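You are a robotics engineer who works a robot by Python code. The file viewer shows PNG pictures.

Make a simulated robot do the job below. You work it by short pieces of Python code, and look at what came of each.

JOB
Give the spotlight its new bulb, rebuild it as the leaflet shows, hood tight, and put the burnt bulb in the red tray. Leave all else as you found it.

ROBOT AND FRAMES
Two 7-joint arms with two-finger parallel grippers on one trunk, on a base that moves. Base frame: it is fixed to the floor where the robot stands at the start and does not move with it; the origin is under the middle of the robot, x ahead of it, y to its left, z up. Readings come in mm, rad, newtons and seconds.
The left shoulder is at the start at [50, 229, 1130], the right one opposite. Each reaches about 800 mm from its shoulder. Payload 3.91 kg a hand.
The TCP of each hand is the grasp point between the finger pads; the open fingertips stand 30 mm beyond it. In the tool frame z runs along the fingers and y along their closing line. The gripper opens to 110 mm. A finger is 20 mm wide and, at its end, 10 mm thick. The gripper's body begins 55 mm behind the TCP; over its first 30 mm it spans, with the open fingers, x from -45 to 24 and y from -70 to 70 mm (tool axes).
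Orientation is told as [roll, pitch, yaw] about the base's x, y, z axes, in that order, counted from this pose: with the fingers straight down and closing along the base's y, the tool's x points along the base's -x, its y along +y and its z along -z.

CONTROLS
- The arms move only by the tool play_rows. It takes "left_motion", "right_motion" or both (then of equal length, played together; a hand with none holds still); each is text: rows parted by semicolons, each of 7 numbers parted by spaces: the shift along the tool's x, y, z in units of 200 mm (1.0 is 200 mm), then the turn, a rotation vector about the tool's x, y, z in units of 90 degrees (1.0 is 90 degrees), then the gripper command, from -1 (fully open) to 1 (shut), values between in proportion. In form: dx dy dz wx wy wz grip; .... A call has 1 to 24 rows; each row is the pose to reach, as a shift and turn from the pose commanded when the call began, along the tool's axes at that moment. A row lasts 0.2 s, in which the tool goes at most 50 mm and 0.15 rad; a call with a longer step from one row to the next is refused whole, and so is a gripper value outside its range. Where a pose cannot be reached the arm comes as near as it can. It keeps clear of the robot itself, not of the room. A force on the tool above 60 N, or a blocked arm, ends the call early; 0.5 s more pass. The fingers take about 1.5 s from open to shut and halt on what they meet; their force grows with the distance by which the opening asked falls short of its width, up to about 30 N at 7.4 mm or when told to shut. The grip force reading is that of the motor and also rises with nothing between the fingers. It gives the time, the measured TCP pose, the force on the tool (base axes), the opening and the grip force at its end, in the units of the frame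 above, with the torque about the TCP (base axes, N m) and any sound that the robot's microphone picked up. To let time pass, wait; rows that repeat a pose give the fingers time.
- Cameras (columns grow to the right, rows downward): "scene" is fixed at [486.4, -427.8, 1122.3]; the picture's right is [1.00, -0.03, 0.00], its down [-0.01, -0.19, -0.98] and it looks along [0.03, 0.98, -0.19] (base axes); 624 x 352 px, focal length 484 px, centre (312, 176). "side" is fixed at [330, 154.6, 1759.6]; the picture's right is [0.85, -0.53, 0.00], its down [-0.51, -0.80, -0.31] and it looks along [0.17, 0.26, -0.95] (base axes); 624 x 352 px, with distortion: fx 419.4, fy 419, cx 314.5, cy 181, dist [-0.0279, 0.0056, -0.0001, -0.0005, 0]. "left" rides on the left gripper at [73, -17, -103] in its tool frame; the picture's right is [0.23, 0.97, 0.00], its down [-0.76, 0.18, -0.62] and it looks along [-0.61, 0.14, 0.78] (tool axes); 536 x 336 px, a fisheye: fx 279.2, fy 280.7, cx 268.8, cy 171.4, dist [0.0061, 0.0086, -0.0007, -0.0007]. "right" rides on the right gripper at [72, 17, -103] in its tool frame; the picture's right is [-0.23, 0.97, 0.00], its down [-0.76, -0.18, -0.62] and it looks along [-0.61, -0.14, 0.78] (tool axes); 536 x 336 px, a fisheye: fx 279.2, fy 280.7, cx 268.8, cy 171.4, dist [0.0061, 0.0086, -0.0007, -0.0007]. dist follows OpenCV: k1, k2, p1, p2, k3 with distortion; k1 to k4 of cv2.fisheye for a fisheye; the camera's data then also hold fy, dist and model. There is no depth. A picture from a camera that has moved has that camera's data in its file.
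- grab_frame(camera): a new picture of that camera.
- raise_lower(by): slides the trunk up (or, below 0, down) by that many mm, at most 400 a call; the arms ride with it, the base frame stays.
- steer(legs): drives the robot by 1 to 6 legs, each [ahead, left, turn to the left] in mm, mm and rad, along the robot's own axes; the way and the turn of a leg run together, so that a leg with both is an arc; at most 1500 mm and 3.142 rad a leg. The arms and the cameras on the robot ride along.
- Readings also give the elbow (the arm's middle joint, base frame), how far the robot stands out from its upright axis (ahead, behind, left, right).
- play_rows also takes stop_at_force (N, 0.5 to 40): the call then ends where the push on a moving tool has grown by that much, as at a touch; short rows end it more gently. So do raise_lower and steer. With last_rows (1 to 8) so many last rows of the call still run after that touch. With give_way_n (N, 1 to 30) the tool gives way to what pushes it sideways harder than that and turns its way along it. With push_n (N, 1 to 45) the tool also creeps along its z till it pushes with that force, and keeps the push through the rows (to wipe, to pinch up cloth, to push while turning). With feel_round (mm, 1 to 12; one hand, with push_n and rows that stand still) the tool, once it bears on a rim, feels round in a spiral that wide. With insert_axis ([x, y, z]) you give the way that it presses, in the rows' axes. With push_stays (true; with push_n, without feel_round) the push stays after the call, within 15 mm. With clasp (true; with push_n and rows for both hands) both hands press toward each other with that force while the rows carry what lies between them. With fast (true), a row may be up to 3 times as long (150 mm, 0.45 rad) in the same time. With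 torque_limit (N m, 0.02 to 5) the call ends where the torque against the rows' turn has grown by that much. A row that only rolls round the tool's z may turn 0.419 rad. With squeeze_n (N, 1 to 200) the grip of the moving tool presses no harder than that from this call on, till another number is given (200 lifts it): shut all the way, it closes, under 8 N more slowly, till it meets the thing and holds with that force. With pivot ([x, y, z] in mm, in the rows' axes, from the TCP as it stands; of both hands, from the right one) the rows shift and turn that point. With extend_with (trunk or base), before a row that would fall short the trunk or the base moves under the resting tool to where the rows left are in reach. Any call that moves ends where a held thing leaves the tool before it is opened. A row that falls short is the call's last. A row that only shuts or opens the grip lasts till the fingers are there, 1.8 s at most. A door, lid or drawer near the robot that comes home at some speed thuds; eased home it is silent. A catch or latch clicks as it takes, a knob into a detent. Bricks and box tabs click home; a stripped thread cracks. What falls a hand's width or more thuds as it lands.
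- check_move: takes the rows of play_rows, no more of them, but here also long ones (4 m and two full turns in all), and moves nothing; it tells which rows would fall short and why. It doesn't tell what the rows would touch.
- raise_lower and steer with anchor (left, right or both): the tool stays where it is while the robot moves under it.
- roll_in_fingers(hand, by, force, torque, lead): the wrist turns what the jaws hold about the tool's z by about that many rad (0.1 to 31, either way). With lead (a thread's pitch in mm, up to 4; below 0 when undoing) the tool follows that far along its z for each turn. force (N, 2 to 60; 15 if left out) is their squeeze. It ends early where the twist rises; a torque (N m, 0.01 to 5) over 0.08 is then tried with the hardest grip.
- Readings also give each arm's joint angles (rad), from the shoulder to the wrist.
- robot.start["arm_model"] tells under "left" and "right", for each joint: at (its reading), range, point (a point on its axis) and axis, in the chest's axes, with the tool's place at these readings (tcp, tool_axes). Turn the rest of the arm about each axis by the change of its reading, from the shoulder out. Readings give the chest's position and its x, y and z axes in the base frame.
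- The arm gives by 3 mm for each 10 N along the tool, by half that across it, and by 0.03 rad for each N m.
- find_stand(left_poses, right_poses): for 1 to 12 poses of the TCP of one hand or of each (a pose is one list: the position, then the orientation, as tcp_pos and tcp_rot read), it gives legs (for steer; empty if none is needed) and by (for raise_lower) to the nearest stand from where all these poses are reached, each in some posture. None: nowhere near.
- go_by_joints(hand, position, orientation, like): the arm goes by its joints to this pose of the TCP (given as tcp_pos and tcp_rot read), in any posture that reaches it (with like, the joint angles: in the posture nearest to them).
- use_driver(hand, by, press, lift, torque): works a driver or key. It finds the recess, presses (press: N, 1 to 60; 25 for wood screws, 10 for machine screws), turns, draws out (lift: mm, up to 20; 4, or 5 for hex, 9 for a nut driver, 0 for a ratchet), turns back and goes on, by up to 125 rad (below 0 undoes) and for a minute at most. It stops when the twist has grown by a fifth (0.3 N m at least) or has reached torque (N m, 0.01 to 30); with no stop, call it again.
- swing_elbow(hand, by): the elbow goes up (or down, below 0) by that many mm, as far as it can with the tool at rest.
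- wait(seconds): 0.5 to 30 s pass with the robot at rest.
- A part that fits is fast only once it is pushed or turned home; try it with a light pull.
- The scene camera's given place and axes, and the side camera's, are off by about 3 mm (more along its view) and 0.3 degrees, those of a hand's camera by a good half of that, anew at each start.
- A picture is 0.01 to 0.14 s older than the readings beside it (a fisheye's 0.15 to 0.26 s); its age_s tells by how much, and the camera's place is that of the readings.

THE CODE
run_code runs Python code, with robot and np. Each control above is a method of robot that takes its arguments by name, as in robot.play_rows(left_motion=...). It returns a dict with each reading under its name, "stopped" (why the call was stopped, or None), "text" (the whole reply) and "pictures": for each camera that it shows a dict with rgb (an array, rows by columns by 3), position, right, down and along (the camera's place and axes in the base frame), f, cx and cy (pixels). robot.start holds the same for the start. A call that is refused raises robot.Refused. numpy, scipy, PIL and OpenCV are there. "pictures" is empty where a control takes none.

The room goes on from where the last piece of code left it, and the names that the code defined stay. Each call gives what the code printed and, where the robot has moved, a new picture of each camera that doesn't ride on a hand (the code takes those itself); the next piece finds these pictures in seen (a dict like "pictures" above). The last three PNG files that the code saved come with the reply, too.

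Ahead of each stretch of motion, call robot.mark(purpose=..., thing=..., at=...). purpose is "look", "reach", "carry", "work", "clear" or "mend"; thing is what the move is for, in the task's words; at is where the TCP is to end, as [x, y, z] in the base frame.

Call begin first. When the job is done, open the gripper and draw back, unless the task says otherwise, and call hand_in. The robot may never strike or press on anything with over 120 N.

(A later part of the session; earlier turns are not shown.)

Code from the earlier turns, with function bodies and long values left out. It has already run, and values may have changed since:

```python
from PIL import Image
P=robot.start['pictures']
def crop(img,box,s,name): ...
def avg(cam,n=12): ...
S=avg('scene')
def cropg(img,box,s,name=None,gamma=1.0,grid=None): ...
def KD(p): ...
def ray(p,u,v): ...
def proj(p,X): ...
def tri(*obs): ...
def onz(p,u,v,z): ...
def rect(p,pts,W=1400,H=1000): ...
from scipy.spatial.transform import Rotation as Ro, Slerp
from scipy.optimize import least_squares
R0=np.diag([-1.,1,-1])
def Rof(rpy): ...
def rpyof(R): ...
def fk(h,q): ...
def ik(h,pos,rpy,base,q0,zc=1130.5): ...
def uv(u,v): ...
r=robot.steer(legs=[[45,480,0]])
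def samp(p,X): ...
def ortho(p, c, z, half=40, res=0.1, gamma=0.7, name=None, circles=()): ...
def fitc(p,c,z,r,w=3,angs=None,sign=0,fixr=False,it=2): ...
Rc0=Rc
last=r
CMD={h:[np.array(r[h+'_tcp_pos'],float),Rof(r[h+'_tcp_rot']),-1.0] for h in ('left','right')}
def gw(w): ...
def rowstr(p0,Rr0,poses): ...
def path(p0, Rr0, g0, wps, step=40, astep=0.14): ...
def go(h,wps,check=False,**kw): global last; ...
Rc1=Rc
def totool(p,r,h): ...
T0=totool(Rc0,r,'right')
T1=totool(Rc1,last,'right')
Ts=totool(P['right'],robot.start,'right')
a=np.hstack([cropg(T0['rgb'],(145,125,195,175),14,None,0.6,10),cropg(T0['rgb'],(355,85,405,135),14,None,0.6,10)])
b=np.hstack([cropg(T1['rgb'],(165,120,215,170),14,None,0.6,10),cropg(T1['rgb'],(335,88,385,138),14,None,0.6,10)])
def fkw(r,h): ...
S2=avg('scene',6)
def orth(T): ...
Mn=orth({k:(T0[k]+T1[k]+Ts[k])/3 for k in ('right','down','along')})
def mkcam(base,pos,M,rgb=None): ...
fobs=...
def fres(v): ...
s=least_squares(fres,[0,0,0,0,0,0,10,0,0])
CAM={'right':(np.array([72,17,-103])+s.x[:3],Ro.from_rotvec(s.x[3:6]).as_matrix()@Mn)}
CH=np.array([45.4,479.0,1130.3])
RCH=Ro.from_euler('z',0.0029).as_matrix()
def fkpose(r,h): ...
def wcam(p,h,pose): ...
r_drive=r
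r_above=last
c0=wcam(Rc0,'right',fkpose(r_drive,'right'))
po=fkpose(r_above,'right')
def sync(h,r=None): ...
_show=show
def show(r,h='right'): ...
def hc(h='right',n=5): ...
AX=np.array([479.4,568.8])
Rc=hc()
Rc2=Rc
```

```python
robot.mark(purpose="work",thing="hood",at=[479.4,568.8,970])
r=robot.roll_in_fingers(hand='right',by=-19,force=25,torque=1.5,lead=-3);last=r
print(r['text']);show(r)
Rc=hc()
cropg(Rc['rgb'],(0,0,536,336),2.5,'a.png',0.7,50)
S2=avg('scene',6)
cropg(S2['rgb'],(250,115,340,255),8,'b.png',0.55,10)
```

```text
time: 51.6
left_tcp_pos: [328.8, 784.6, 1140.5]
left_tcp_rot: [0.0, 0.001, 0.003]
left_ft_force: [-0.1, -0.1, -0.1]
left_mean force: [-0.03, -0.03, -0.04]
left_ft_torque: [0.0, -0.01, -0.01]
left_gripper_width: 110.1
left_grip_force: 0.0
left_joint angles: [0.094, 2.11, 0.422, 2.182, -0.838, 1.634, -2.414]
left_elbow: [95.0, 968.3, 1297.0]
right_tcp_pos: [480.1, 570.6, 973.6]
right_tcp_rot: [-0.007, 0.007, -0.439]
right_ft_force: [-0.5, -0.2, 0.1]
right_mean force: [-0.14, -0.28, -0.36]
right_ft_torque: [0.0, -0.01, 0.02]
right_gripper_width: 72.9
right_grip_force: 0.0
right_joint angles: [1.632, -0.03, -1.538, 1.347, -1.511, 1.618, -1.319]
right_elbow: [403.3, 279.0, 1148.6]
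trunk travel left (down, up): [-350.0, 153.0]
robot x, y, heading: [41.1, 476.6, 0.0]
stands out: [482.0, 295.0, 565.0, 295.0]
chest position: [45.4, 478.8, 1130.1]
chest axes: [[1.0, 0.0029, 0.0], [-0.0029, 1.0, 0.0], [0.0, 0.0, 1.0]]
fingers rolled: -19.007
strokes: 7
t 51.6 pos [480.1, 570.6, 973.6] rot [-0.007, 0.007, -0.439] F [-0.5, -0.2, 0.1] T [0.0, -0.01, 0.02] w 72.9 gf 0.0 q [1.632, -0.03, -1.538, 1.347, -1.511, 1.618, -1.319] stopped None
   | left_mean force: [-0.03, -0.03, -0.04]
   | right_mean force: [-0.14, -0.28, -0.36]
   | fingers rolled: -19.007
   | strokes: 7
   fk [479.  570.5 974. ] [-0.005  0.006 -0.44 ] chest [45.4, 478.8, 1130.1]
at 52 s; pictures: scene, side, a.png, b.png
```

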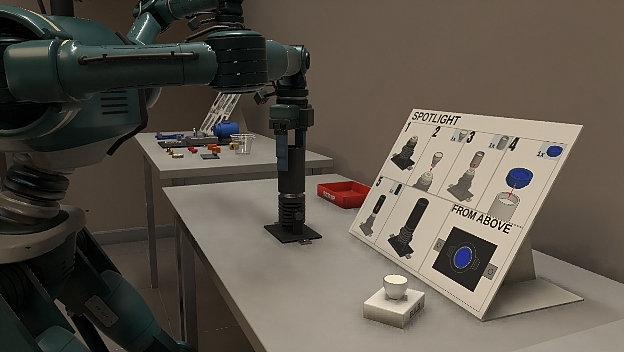

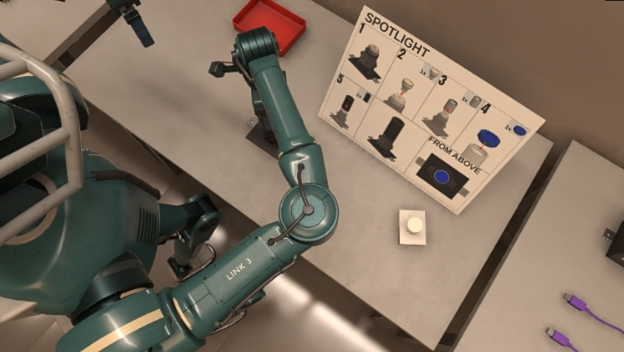

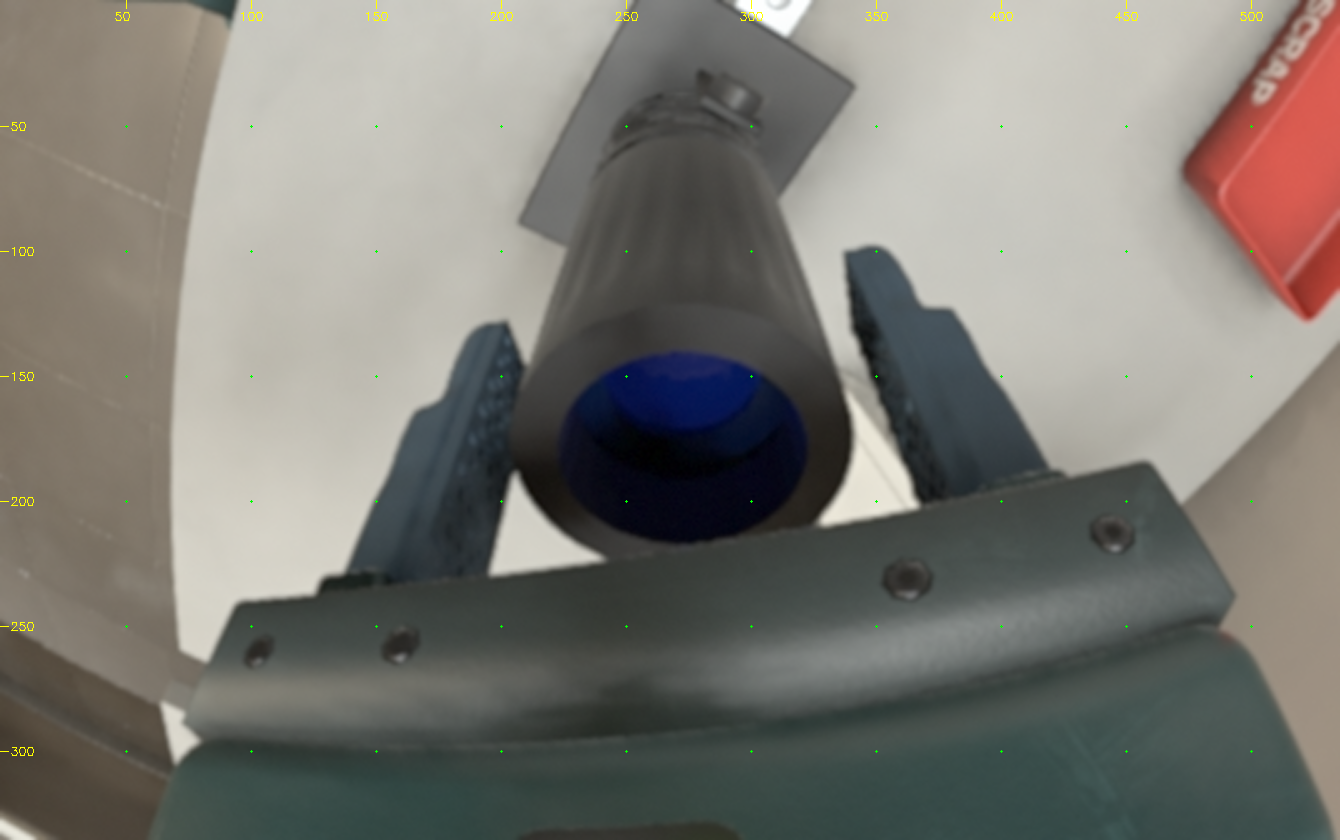

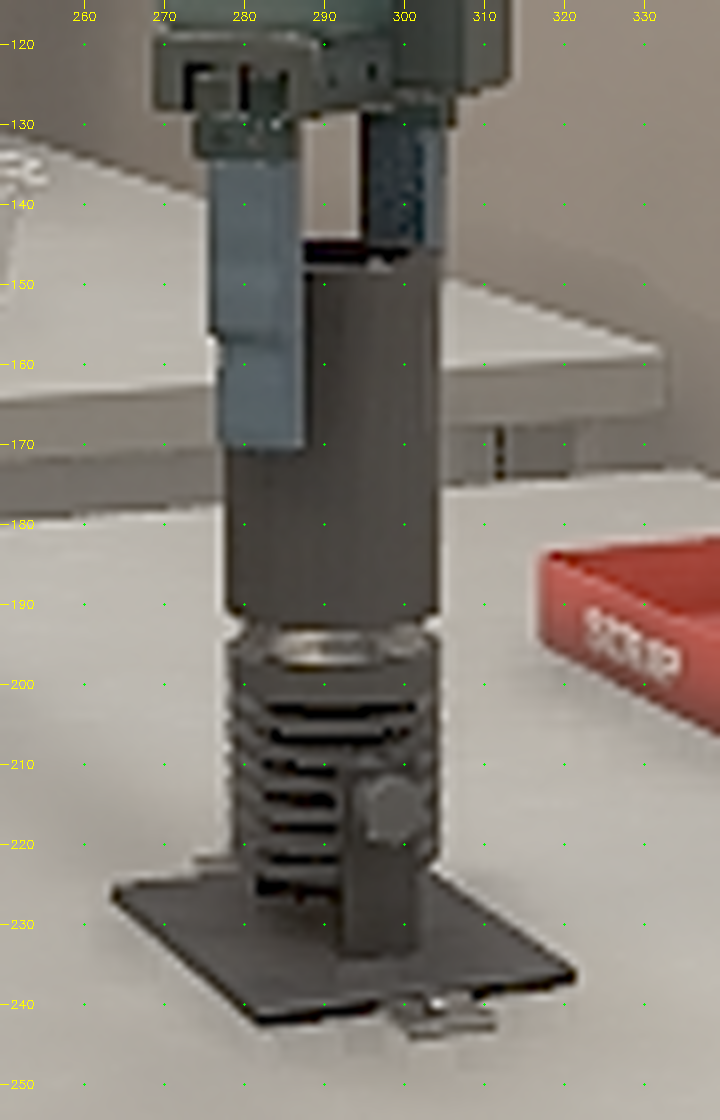

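```python
def tc(p,h='right'):
    # camera in a tool-aligned frame: x = -tool x, y = tool y, z up, origin TCP
    return wcam(p,h,(np.zeros(3),R0))
def fitz(p,c,z,r,angs,sign=0,w=2):
    for i in range(3):
        f=fitc(p,c,z,r,w=w,angs=angs,sign=sign);o=p['position'];k=r/f[2]
        X=o+(np.array([f[0],f[1],z])-o)*k;c=X[:2];z=X[2]
    return X.round(2),f[3]
Rc3=Rc
for p in (Rc2,Rc3):
    print(fitz(tc(p),[0,0],15,20.45,range(50,290,5)))
a=ortho(tc(Rc2),[0,0],16,gamma=0.5);b=ortho(tc(Rc3),[0,0],15,gamma=0.5)
Image.fromarray(np.hstack([a,b])).save('a.png')
```

```text
(array([ 0.56,  0.2 , 15.96]), np.float64(0.05))
(array([ 0.05,  0.06, 14.92]), np.float64(0.05))
at 52 s; pictures: a.png
```

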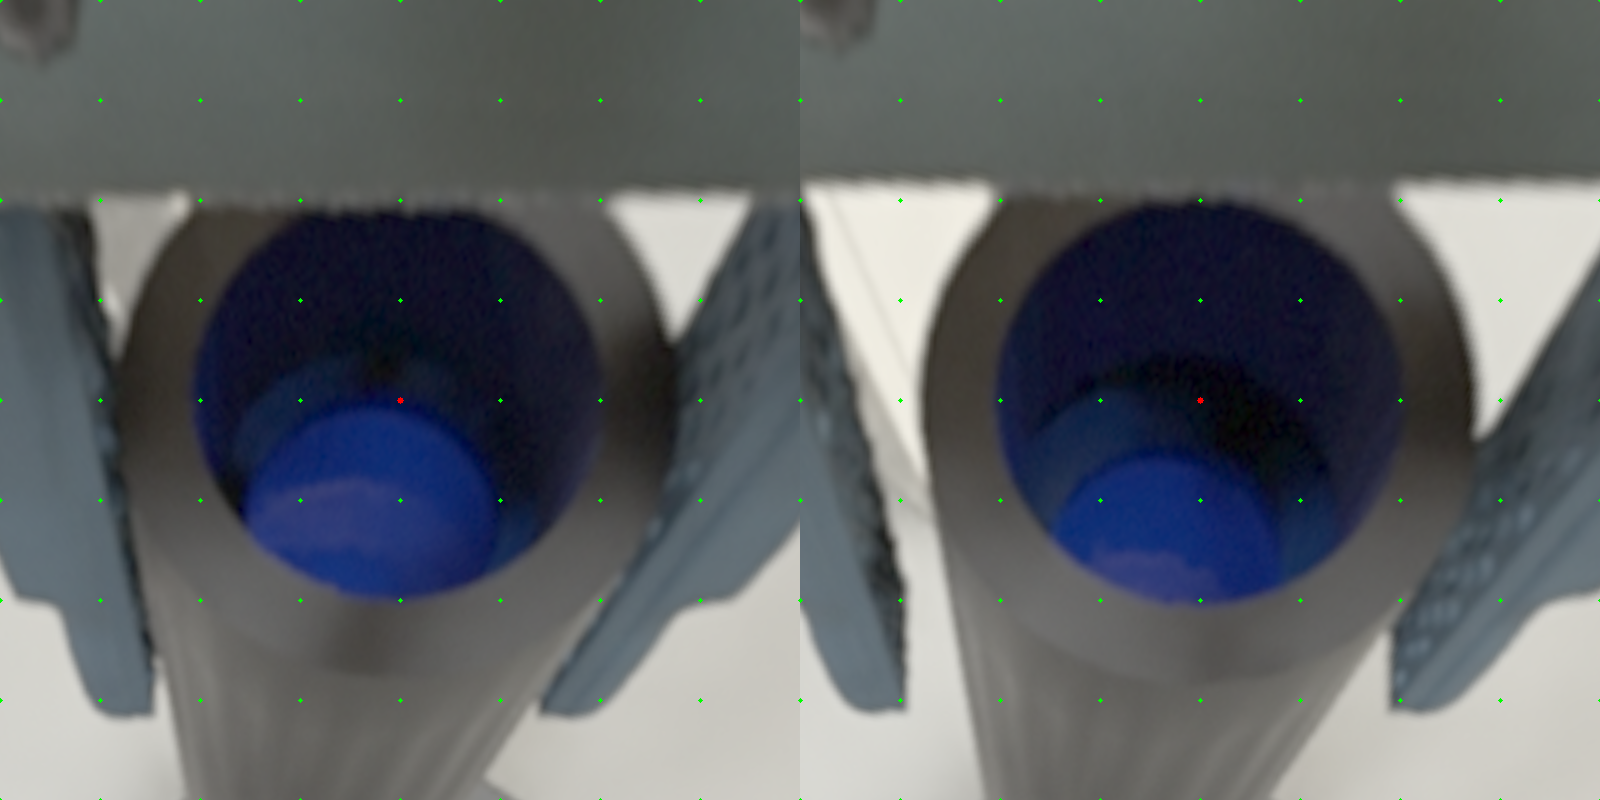

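```python
CMD['right']=[np.array([*AX,974.0]),Rof([-0.004,0.004,-0.44]),gw(73)]
robot.mark(purpose="work",thing="hood",at=[479.4,568.8,984])
go('right',[([*AX,974],[0,0,-0.44],gw(73)),([*AX,974],None,1)],squeeze_n=200)
r=go('right',[([*AX,984],None,1,2)],stop_at_force=6)
Rc=hc();print(fitz(tc(Rc),[0,0],15,20.45,range(50,290,5)))
S2=avg('scene',6)
cropg(S2['rgb'],(250,115,340,255),8,'b.png',0.55,10)
```

```text
t 52.8 pos [479.1, 570.1, 973.8] rot [-0.004, -0.002, -0.44] F [0.1, -0.2, -0.2] T [0.03, -0.01, 0.01] w 57.6 gf 30.3 q [1.632, -0.03, -1.539, 1.349, -1.515, 1.616, -1.318] stopped None
   | right joints allow a turn about the tool's z of: [4.363, -1.571]
   fk [479.3 570.7 973.7] [-0.003  0.002 -0.439] chest [45.4, 478.8, 1130.1]
t 54.3 pos [477.8, 571.9, 983.4] rot [-0.004, -0.002, -0.44] F [0.9, 0.3, -0.9] T [-0.02, -0.02, -0.01] w 57.6 gf 30.2 q [1.649, -0.033, -1.527, 1.346, -1.503, 1.632, -1.318] stopped None
   | right joints allow a turn about the tool's z of: [4.363, -1.571]
   fk [478.7 571.2 983.9] [-0.004 -0.    -0.438] chest [45.4, 478.8, 1130.1]
(array([-0.54,  0.18, 15.21]), np.float64(0.05))
at 54 s; pictures: scene, side, b.png
```

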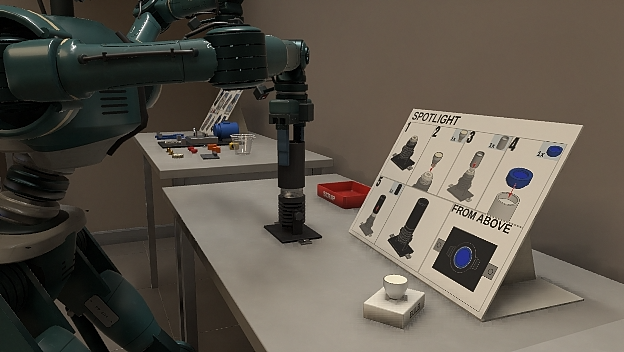

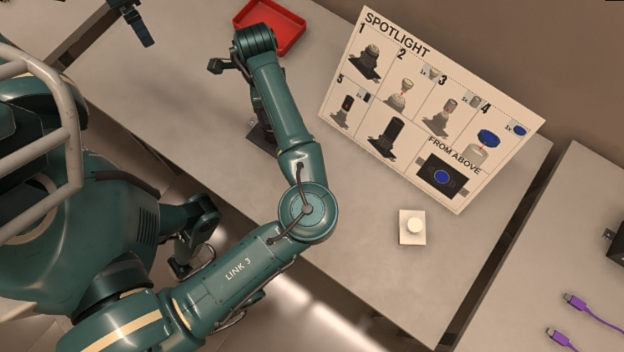

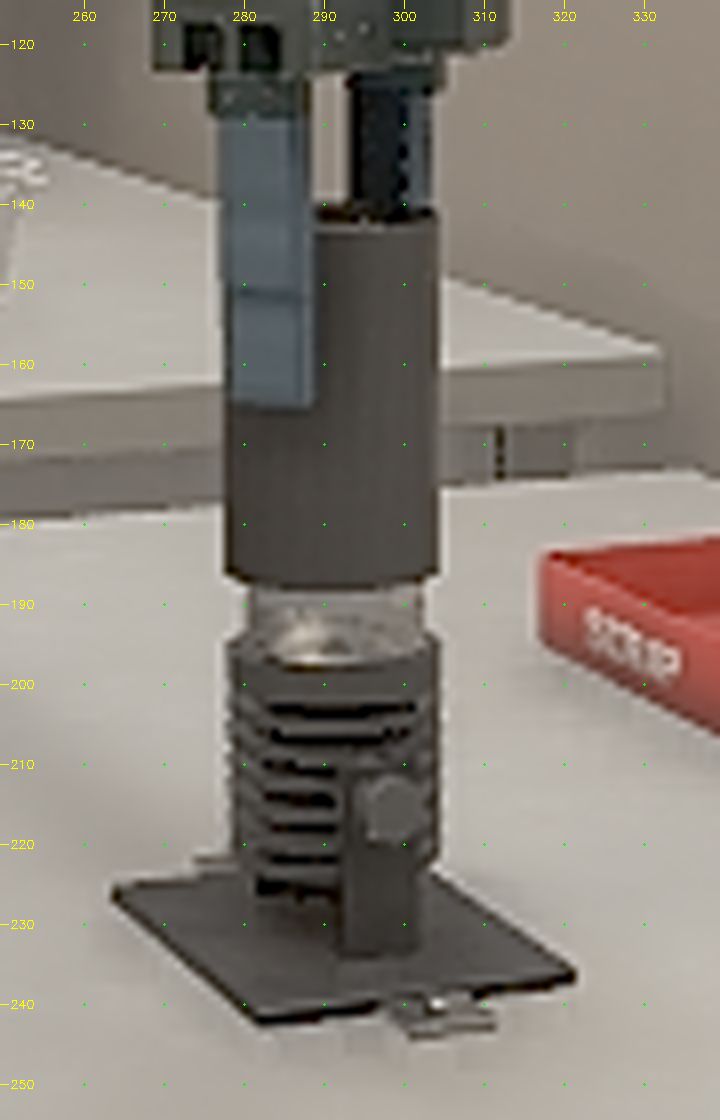

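```python
def zscene(row,y,col=291):
    o,d=ray(S,col,row);return round(float((o+d*(y-o[1])/d[1])[2]),1)
print('seam',zscene(197.7,570-28),'top',zscene(150,570),'bottom now',zscene(188.3,570-28))
AX=np.array([479.2,570.6])
CMD['right']=[np.array([478.9,571.0,984.0]),Rof([-0.0035,0.0,-0.44]),1]
HOOD=np.array([492.,276.])
robot.mark(purpose="carry",thing="hood",at=[*HOOD,886])
Y=[0,0,-0.44]
r=go('right',[([*AX,1000],Y,1,10),([*AX,1062],Y,1,16),([AX[0],AX[1]-8,1075],Y,1),([481,520,1078],Y,1,30),([484,460,1060],Y,1),([490,320,970],Y,1),([*HOOD,925],Y,1,32),([*HOOD,897],Y,1,14)])
Rc=hc();print(fitz(tc(Rc),[0,0],15,20.45,range(50,290,5)))
S2=avg('scene',8);D2=avg('side',8)
cropg(S2['rgb'],(250,135,340,255),9,'a.png',0.7,10)
cropg(D2['rgb'],(235,80,320,170),11,'b.png',0.7,10)
cropg(Rc['rgb'],(0,0,536,336),2.5,'c.png',0.7,50)
```

```text
seam 885.6 top 980.8 bottom now 905.5
t 58.7 pos [492.8, 275.6, 896.3] rot [-0.004, -0.002, -0.44] F [0.0, 0.0, -1.7] T [0.0, -0.03, 0.03] w 57.6 gf 29.7 q [1.487, 0.84, -1.607, 1.843, -1.651, 1.494, -1.691] stopped None
   | right joints allow a turn about the tool's z of: [4.712, -1.222]
   fk [493.1 275.3 895.5] [-0.003  0.001 -0.44 ] chest [43.7, 478.7, 1131.6]
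(array([-0.75,  0.2 , 15.34]), np.float64(0.07))
at 59 s; pictures: scene, side, a.png, b.png, c.png
```

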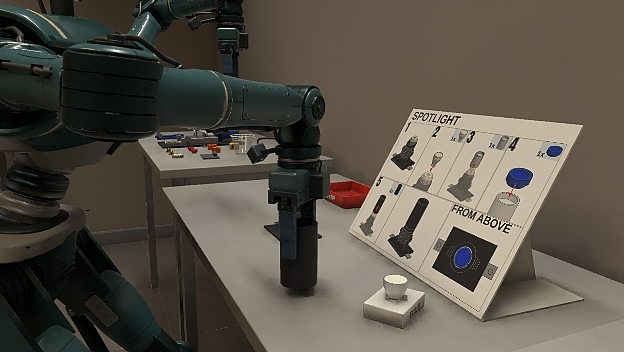

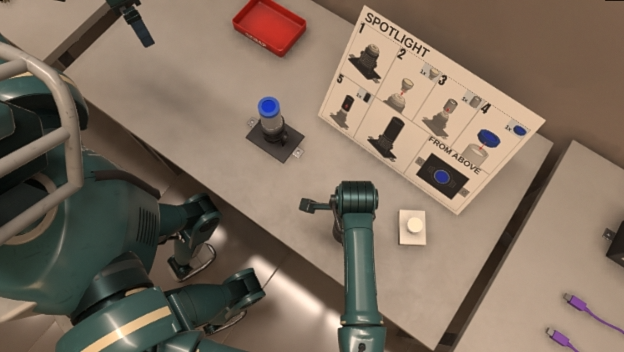

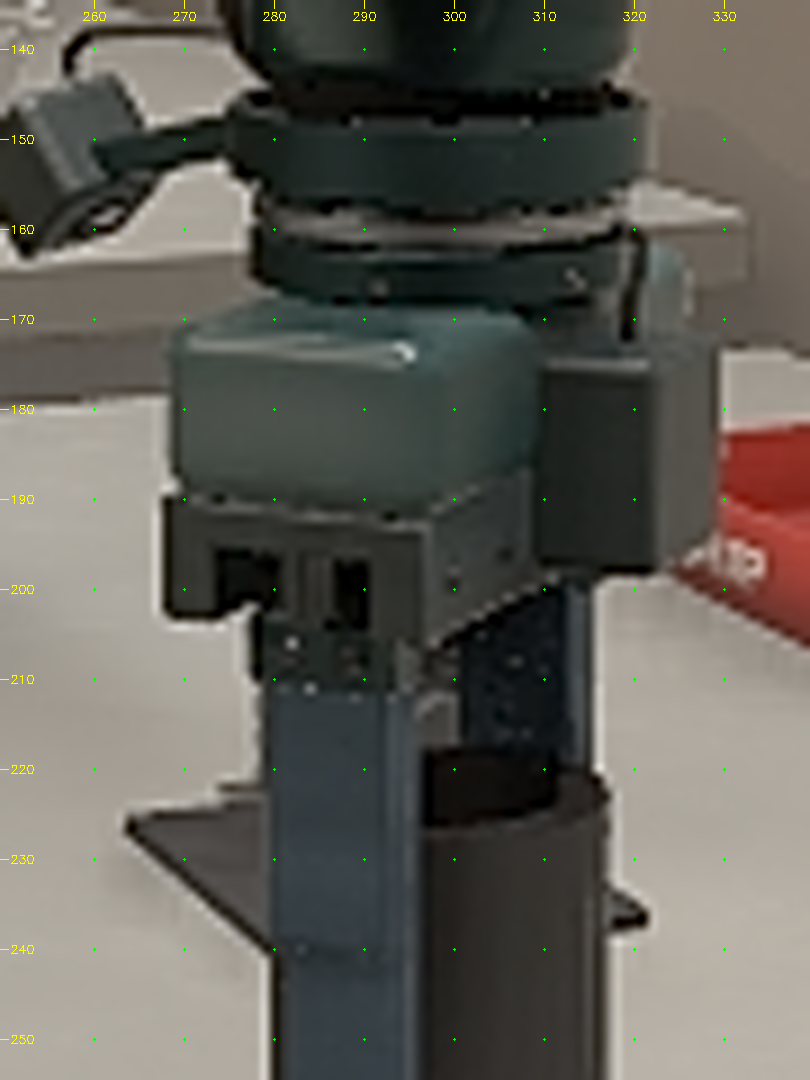

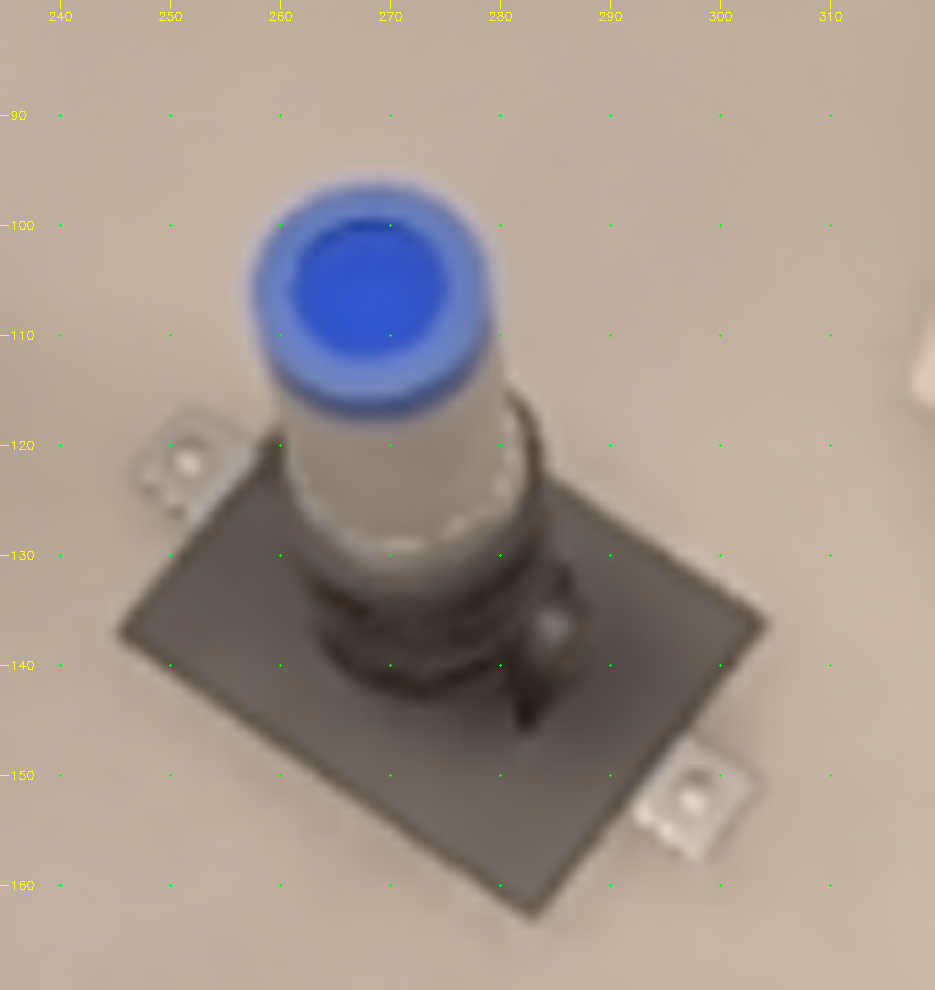

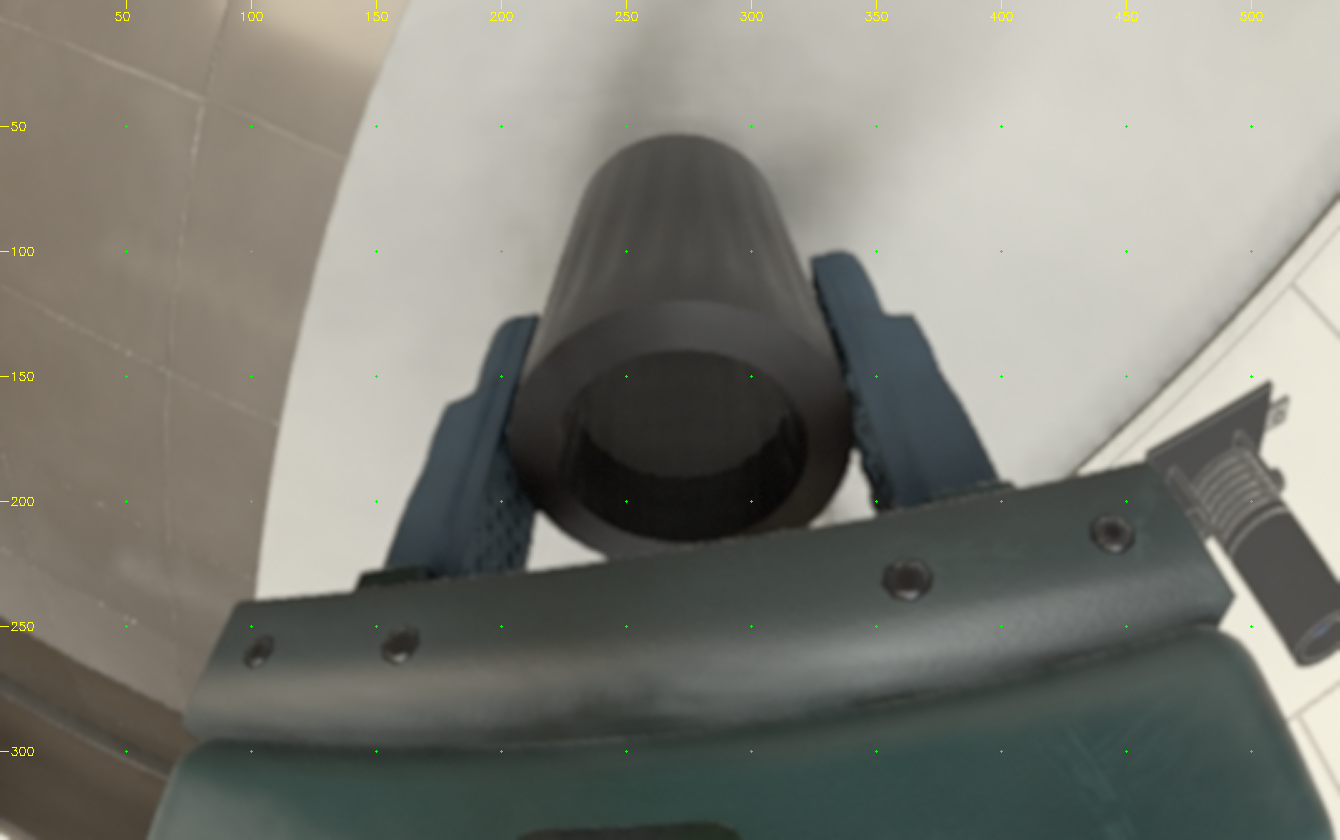

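```python
def meas(r,h):
    po=fkpose(r,h);p=(po[0]+np.array(r[h+'_tcp_pos']))/2
    return p,Rof((rpyof(po[1])+np.array(r[h+'_tcp_rot']))/2)
def touch(h,z,F=3,step=2,**kw):
    p0,Rr,g=CMD[h];r=go(h,[([p0[0],p0[1],z],None,None,step)],stop_at_force=F,**kw)
    if r['stopped']: CMD[h]=[np.array([p0[0],p0[1],meas(r,h)[0][2]]),Rr,g]
    return r
r=touch('right',875)
if r['stopped']:
    ZH=CMD['right'][0][2];print('ZH',ZH)
    robot.mark(purpose="clear",thing="hood",at=[*HOOD,950])
    go('right',[([*HOOD,ZH],None,gw(76)),([*HOOD,950],None,None,35)])
    Rc=hc();Rc_hood=Rc;print(fitz(tc(Rc),[0,0],-52,28.35,range(-100,100,5),sign=1))
    robot.mark(purpose="reach",thing="lens",at=[*AX,985])
    go('right',[([490,310,985],None,gw(70),50),([484,440,1015],None,None,45),([*AX,1015],None,None,45)])
    Rc=hc();Rc4=Rc
    S2=avg('scene',8)
    cropg(S2['rgb'],(250,115,340,235),9,'a.png',0.7,10)
    cropg(Rc['rgb'],(150,0,400,200),5,'b.png',0.7,50)
    ortho(tc(Rc),[0,0],-54,name='c.png')
```

```text
t 61.2 pos [491.5, 275.3, 879.8] rot [-0.004, -0.002, -0.44] F [0.4, -0.6, -0.3] T [0.02, -0.01, 0.02] w 57.6 gf 29.5 q [1.457, 0.836, -1.62, 1.836, -1.679, 1.466, -1.689] stopped stopped in row 10 (right hand): the force on the tool changed by as much as was asked; the commanded pose now lies on the row's line, as far along as the tool got
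   | right joints allow a turn about the tool's z of: [4.712, -1.222]
   | stopped in row 10 (right hand): the force on the tool changed by as much as was asked; the commanded pose now lies on the row's line, as far along as the tool got
   fk [492.4 275.5 879.3] [-0.004  0.001 -0.442] chest [43.6, 478.8, 1131.6]
ZH 879.5519349982703
t 62.7 pos [490.3, 275.0, 949.3] rot [-0.002, -0.002, -0.44] F [0.2, -0.2, -0.1] T [0.02, 0.02, 0.04] w 75.3 gf 0.1 q [1.569, 0.85, -1.539, 1.862, -1.564, 1.602, -1.686] stopped None
   | right joints allow a turn about the tool's z of: [4.712, -1.222]
   fk [491.5 274.8 949.5] [-0.002 -0.001 -0.441] chest [43.6, 478.7, 1131.6]
(array([  0.13,   0.95, -53.64]), np.float64(0.04))
t 64.6 pos [477.6, 570.7, 1014.9] rot [-0.003, 0.0, -0.443] F [-0.3, -0.2, 0.5] T [0.0, -0.01, -0.03] w 69.7 gf 0.0 q [1.709, -0.037, -1.499, 1.328, -1.45, 1.674, -1.323] stopped None
   | right joints allow a turn about the tool's z of: [4.363, -1.571]
   fk [ 477.7  570.4 1015.8] [-0.006  0.001 -0.44 ] chest [44.0, 480.0, 1130.3]
at 65 s; pictures: scene, side, a.png, b.png, c.png
```

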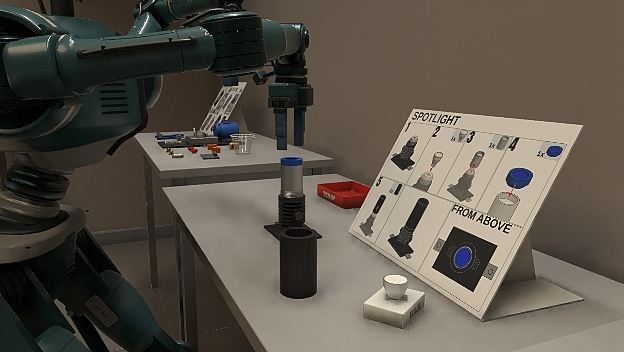

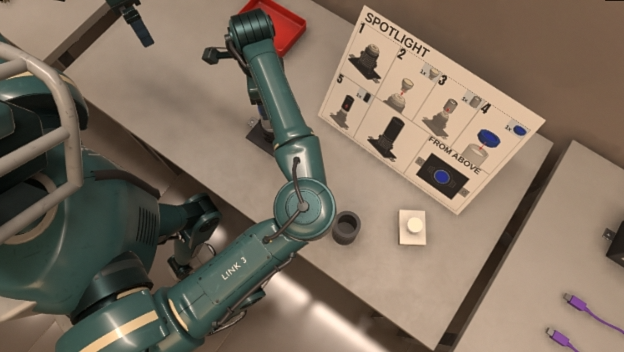

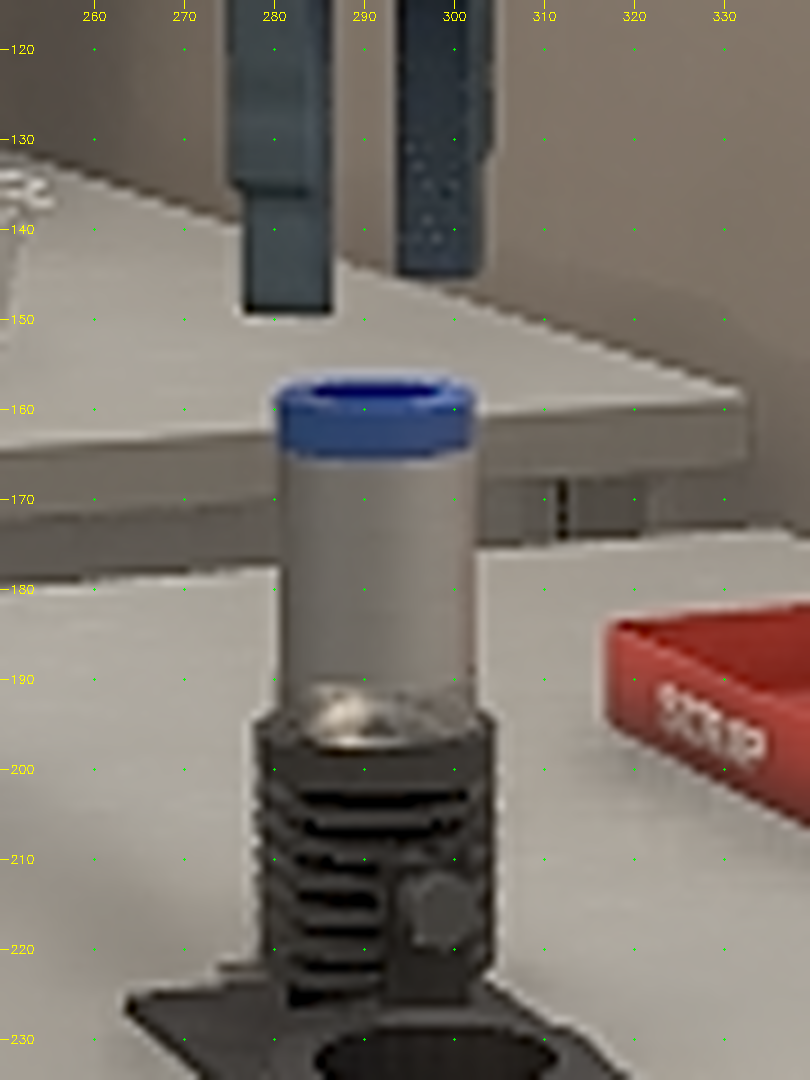

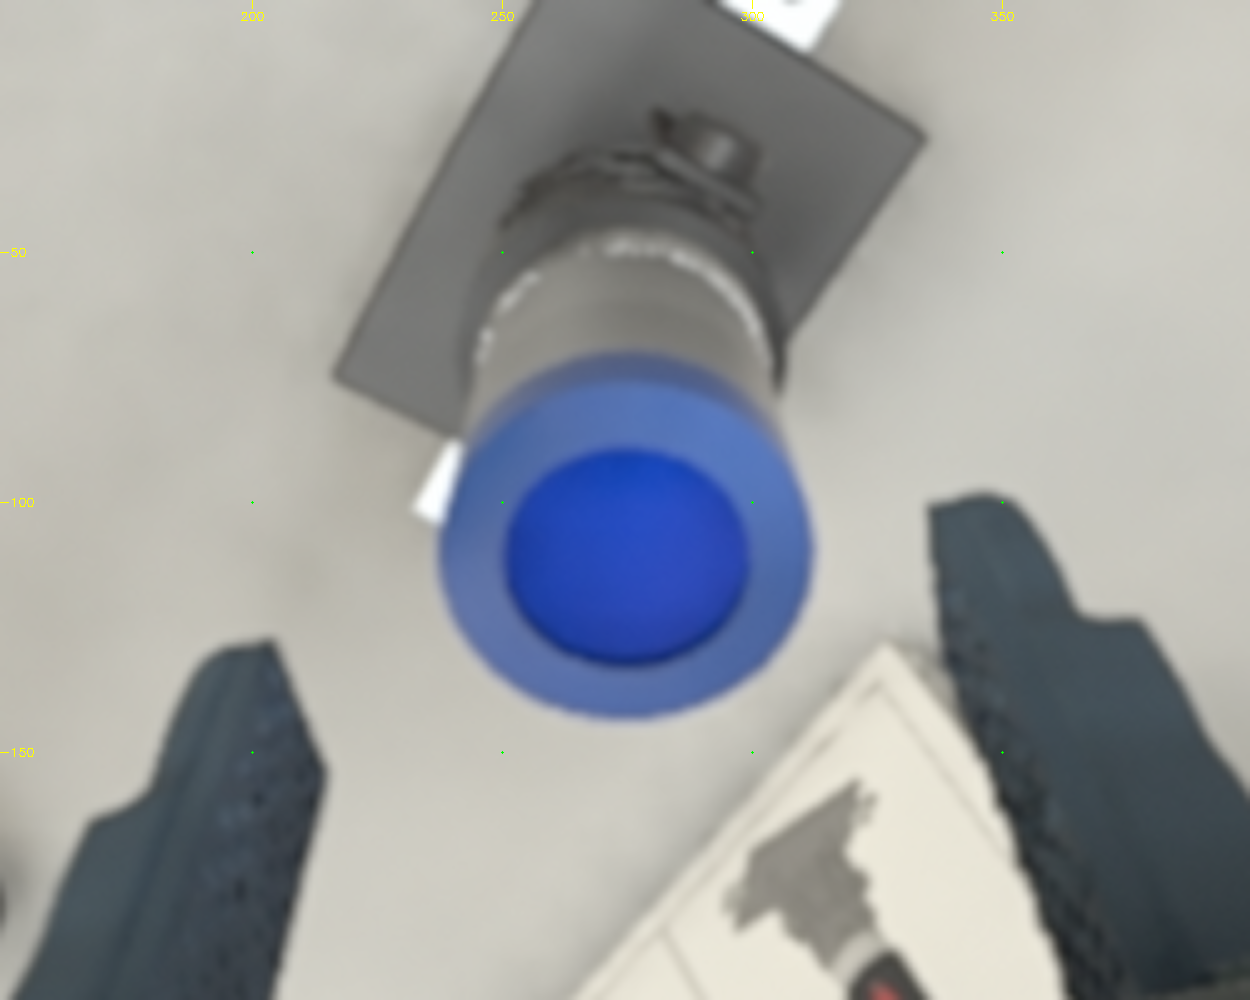

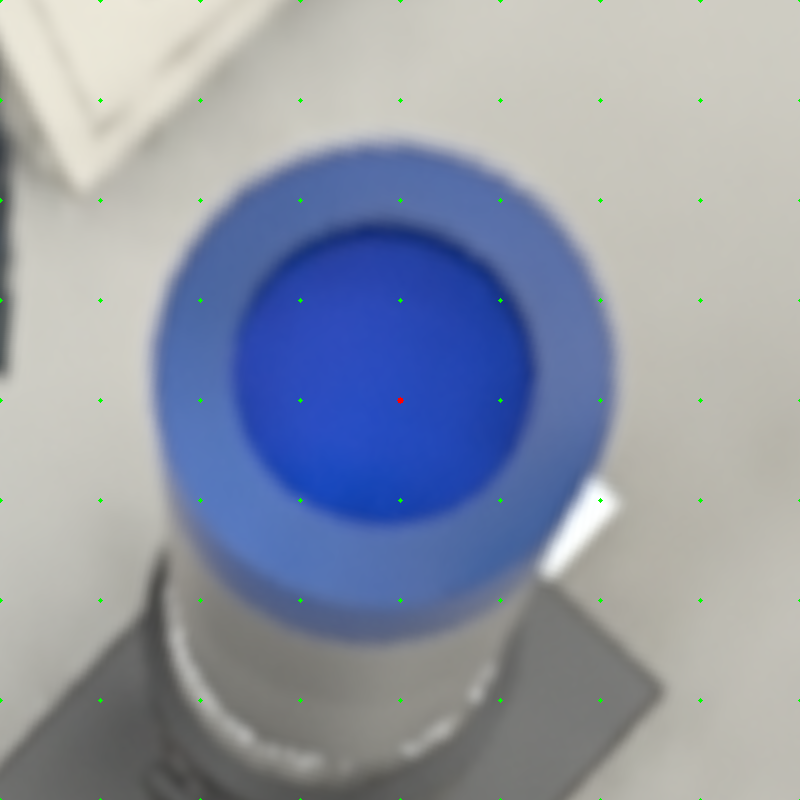

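```python
print('lens top',zscene(158.7,570),'lens bottom',zscene(165.7,547),'sleeve bottom',zscene(191,547),'tips',zscene(149.6,570-40),zscene(145.4,570+30))
for z in (-50,-52,-54): print(z,fitc(tc(Rc4),[2,1],z,23,angs=range(-110,80,5)),fitc(tc(Rc4),[2,1],z,15,w=2,angs=range(60,280,5)))
for p,zt,an in ((Rc0,1134,range(-60,60,5)),(Rc1,1027.4,range(-80,50,5))):
    print(fitc(tc(p),onz(tc(p),*( (318,69) if zt>1100 else (269,99)),963-zt),963-zt,15,w=2,angs=an))
```

```text
lens top 962.5 lens bottom 951.7 sleeve bottom 898.6 tips 987.2 986.4
-50 [ 0.49  1.99 22.67  0.05] [ 0.78  1.93 14.88  0.05]
-52 [ 1.47  1.81 22.96  0.05] [ 1.75  1.75 15.07  0.05]
-54 [ 2.44  1.63 23.27  0.05] [ 2.72  1.57 15.26  0.05]
[20.9  45.5  15.15  0.1 ]
[-1.91  0.18 15.56  0.15]
at 65 s; pictures: none, as the robot has not moved
```

```python
CMD['right'][0]=np.array([477.4,570.4,1015.6])
AX=np.array([479.4,570.7])
go('right',[([*AX,984],None,gw(58),16)])
Rc=hc();Rc5=Rc
for z in (-20,-22): print(z,fitc(tc(Rc),[0,0],z,23,angs=range(-70,60,5)),fitc(tc(Rc),[0,0],z,15,w=2,angs=range(60,280,5)))
S2=avg('scene',8)
cropg(S2['rgb'],(265,135,320,200),14,'a.png',0.7,10)
ortho(tc(Rc),[0,0],-21.5,name='c.png')
```

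```text
t 65.4 pos [478.4, 570.9, 984.9] rot [0.0, 0.001, -0.436] F [0.4, -0.2, -0.9] T [0.03, 0.01, 0.04] w 57.5 gf 0.0 q [1.66, -0.031, -1.536, 1.339, -1.491, 1.623, -1.328] stopped None
   | right joints allow a turn about the tool's z of: [4.363, -1.571]
   fk [481.2 570.5 985.5] [-0.001  0.    -0.437] chest [44.1, 480.1, 1130.3]
-20 [-8.2   2.82 27.43  0.3 ] [-3.18 -0.4  14.58  0.03]
-22 [-2.35 -0.57 22.42  0.03] [-2.02 -0.66 14.81  0.04]
at 65 s; pictures: scene, side, a.png, c.png
```

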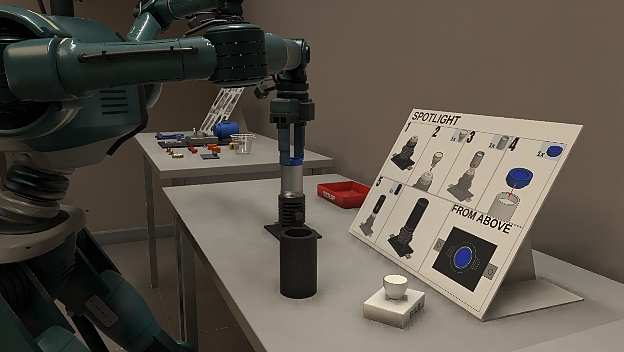

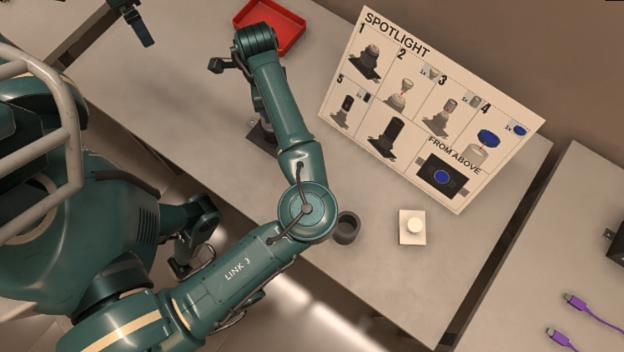

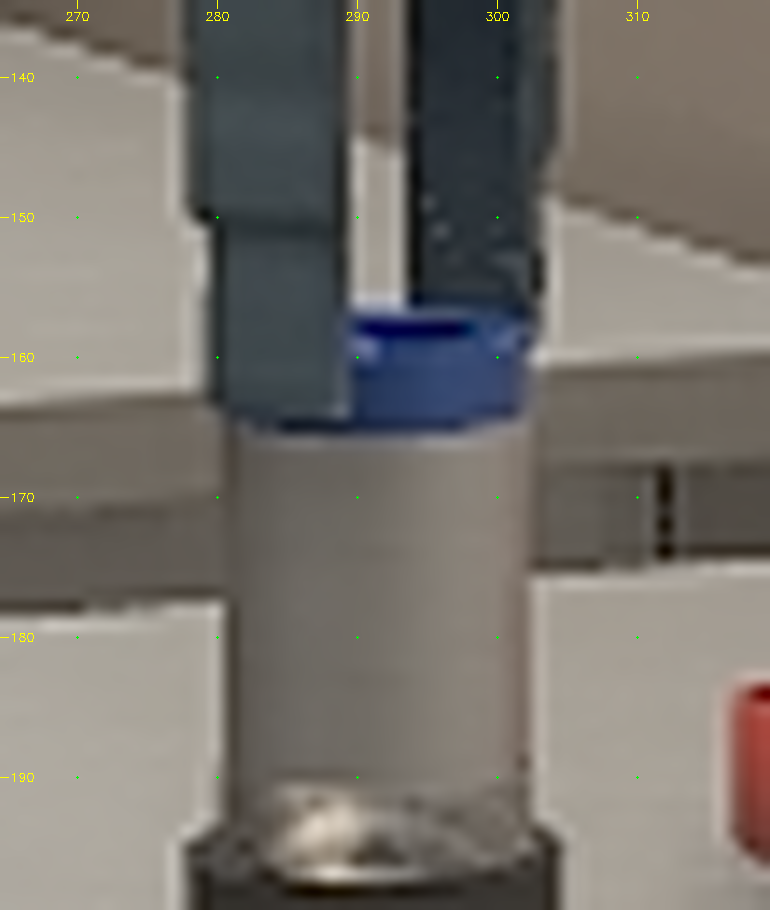

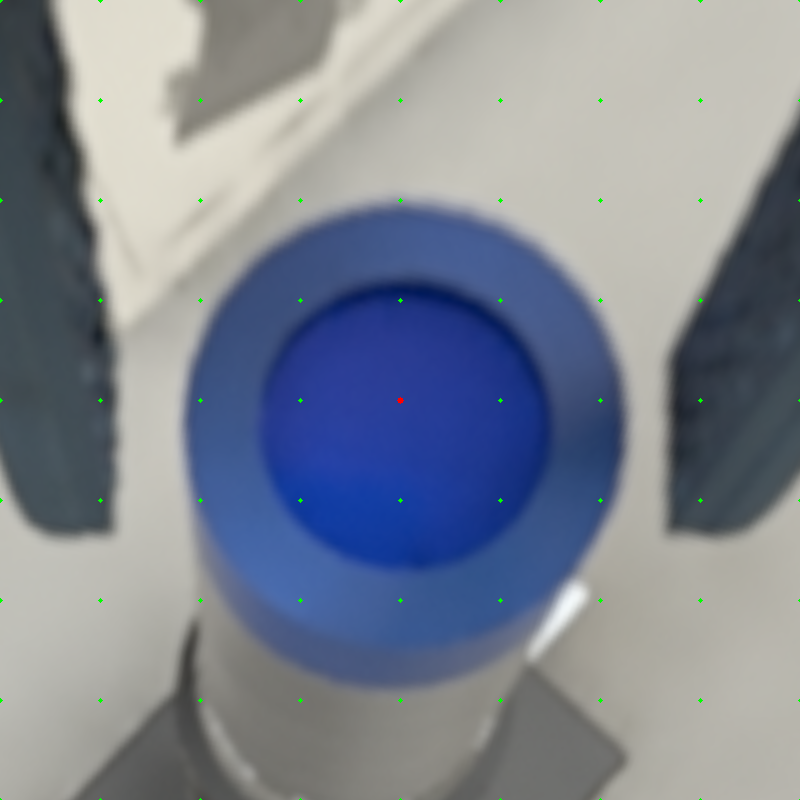

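```python
def t2b(d,h='right'):
    # tool-aligned offset (x=-tool x, y, z up) -> base
    return CMD[h][1]@R0.T@np.array([d[0],d[1],d[2] if len(d)>2 else 0.])
CMD['right'][0]=np.array([*AX,984.8])-t2b([-1.0,-0.6])
ZL=984.0
go('right',[([*AX,ZL],None,None),([*AX,ZL],None,1)],squeeze_n=15)
Rc=hc();Rc_lensheld=Rc
for z in (-22,): print(z,fitc(tc(Rc),[0,0],z,15,w=2,angs=range(60,280,5)))
LENS=np.array([426.,412.])
robot.mark(purpose="carry",thing="lens",at=[*LENS,840])
r=go('right',[([*AX,ZL+14],None,None,3.5)],stop_at_force=8)
Rc=hc();print(fitc(tc(Rc),[0,0],-22,15,w=2,angs=range(60,280,5)))
S2=avg('scene',8)
cropg(S2['rgb'],(265,135,320,200),14,'a.png',0.7,10)
cropg(Rc['rgb'],(150,0,400,200),5,'b.png',0.7,50)
```

```text
t 66.5 pos [477.8, 570.8, 984.9] rot [0.0, 0.001, -0.436] F [0.5, -0.1, -0.2] T [0.01, -0.03, -0.02] w 45.3 gf 14.1 q [1.658, -0.028, -1.536, 1.349, -1.492, 1.621, -1.323] stopped None
   | right joints allow a turn about the tool's z of: [4.363, -1.571]
   fk [479.3 570.3 984.6] [ 0.     0.001 -0.435] chest [44.0, 480.1, 1130.3]
-22 [ 0.83 -0.06 15.13  0.06]
t 67.8 pos [478.6, 572.4, 998.4] rot [0.0, 0.001, -0.436] F [-0.9, -0.6, -0.9] T [-0.02, -0.02, 0.0] w 44.9 gf 14.5 q [1.679, -0.033, -1.518, 1.333, -1.475, 1.644, -1.328] stopped None
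   | right joints allow a turn about the tool's z of: [4.363, -1.571]
   fk [480.5 570.7 998.5] [-0.001  0.002 -0.438] chest [44.1, 480.1, 1130.3]
[ 0.73 -0.12 15.05  0.07]
at 68 s; pictures: scene, side, a.png, b.png
```

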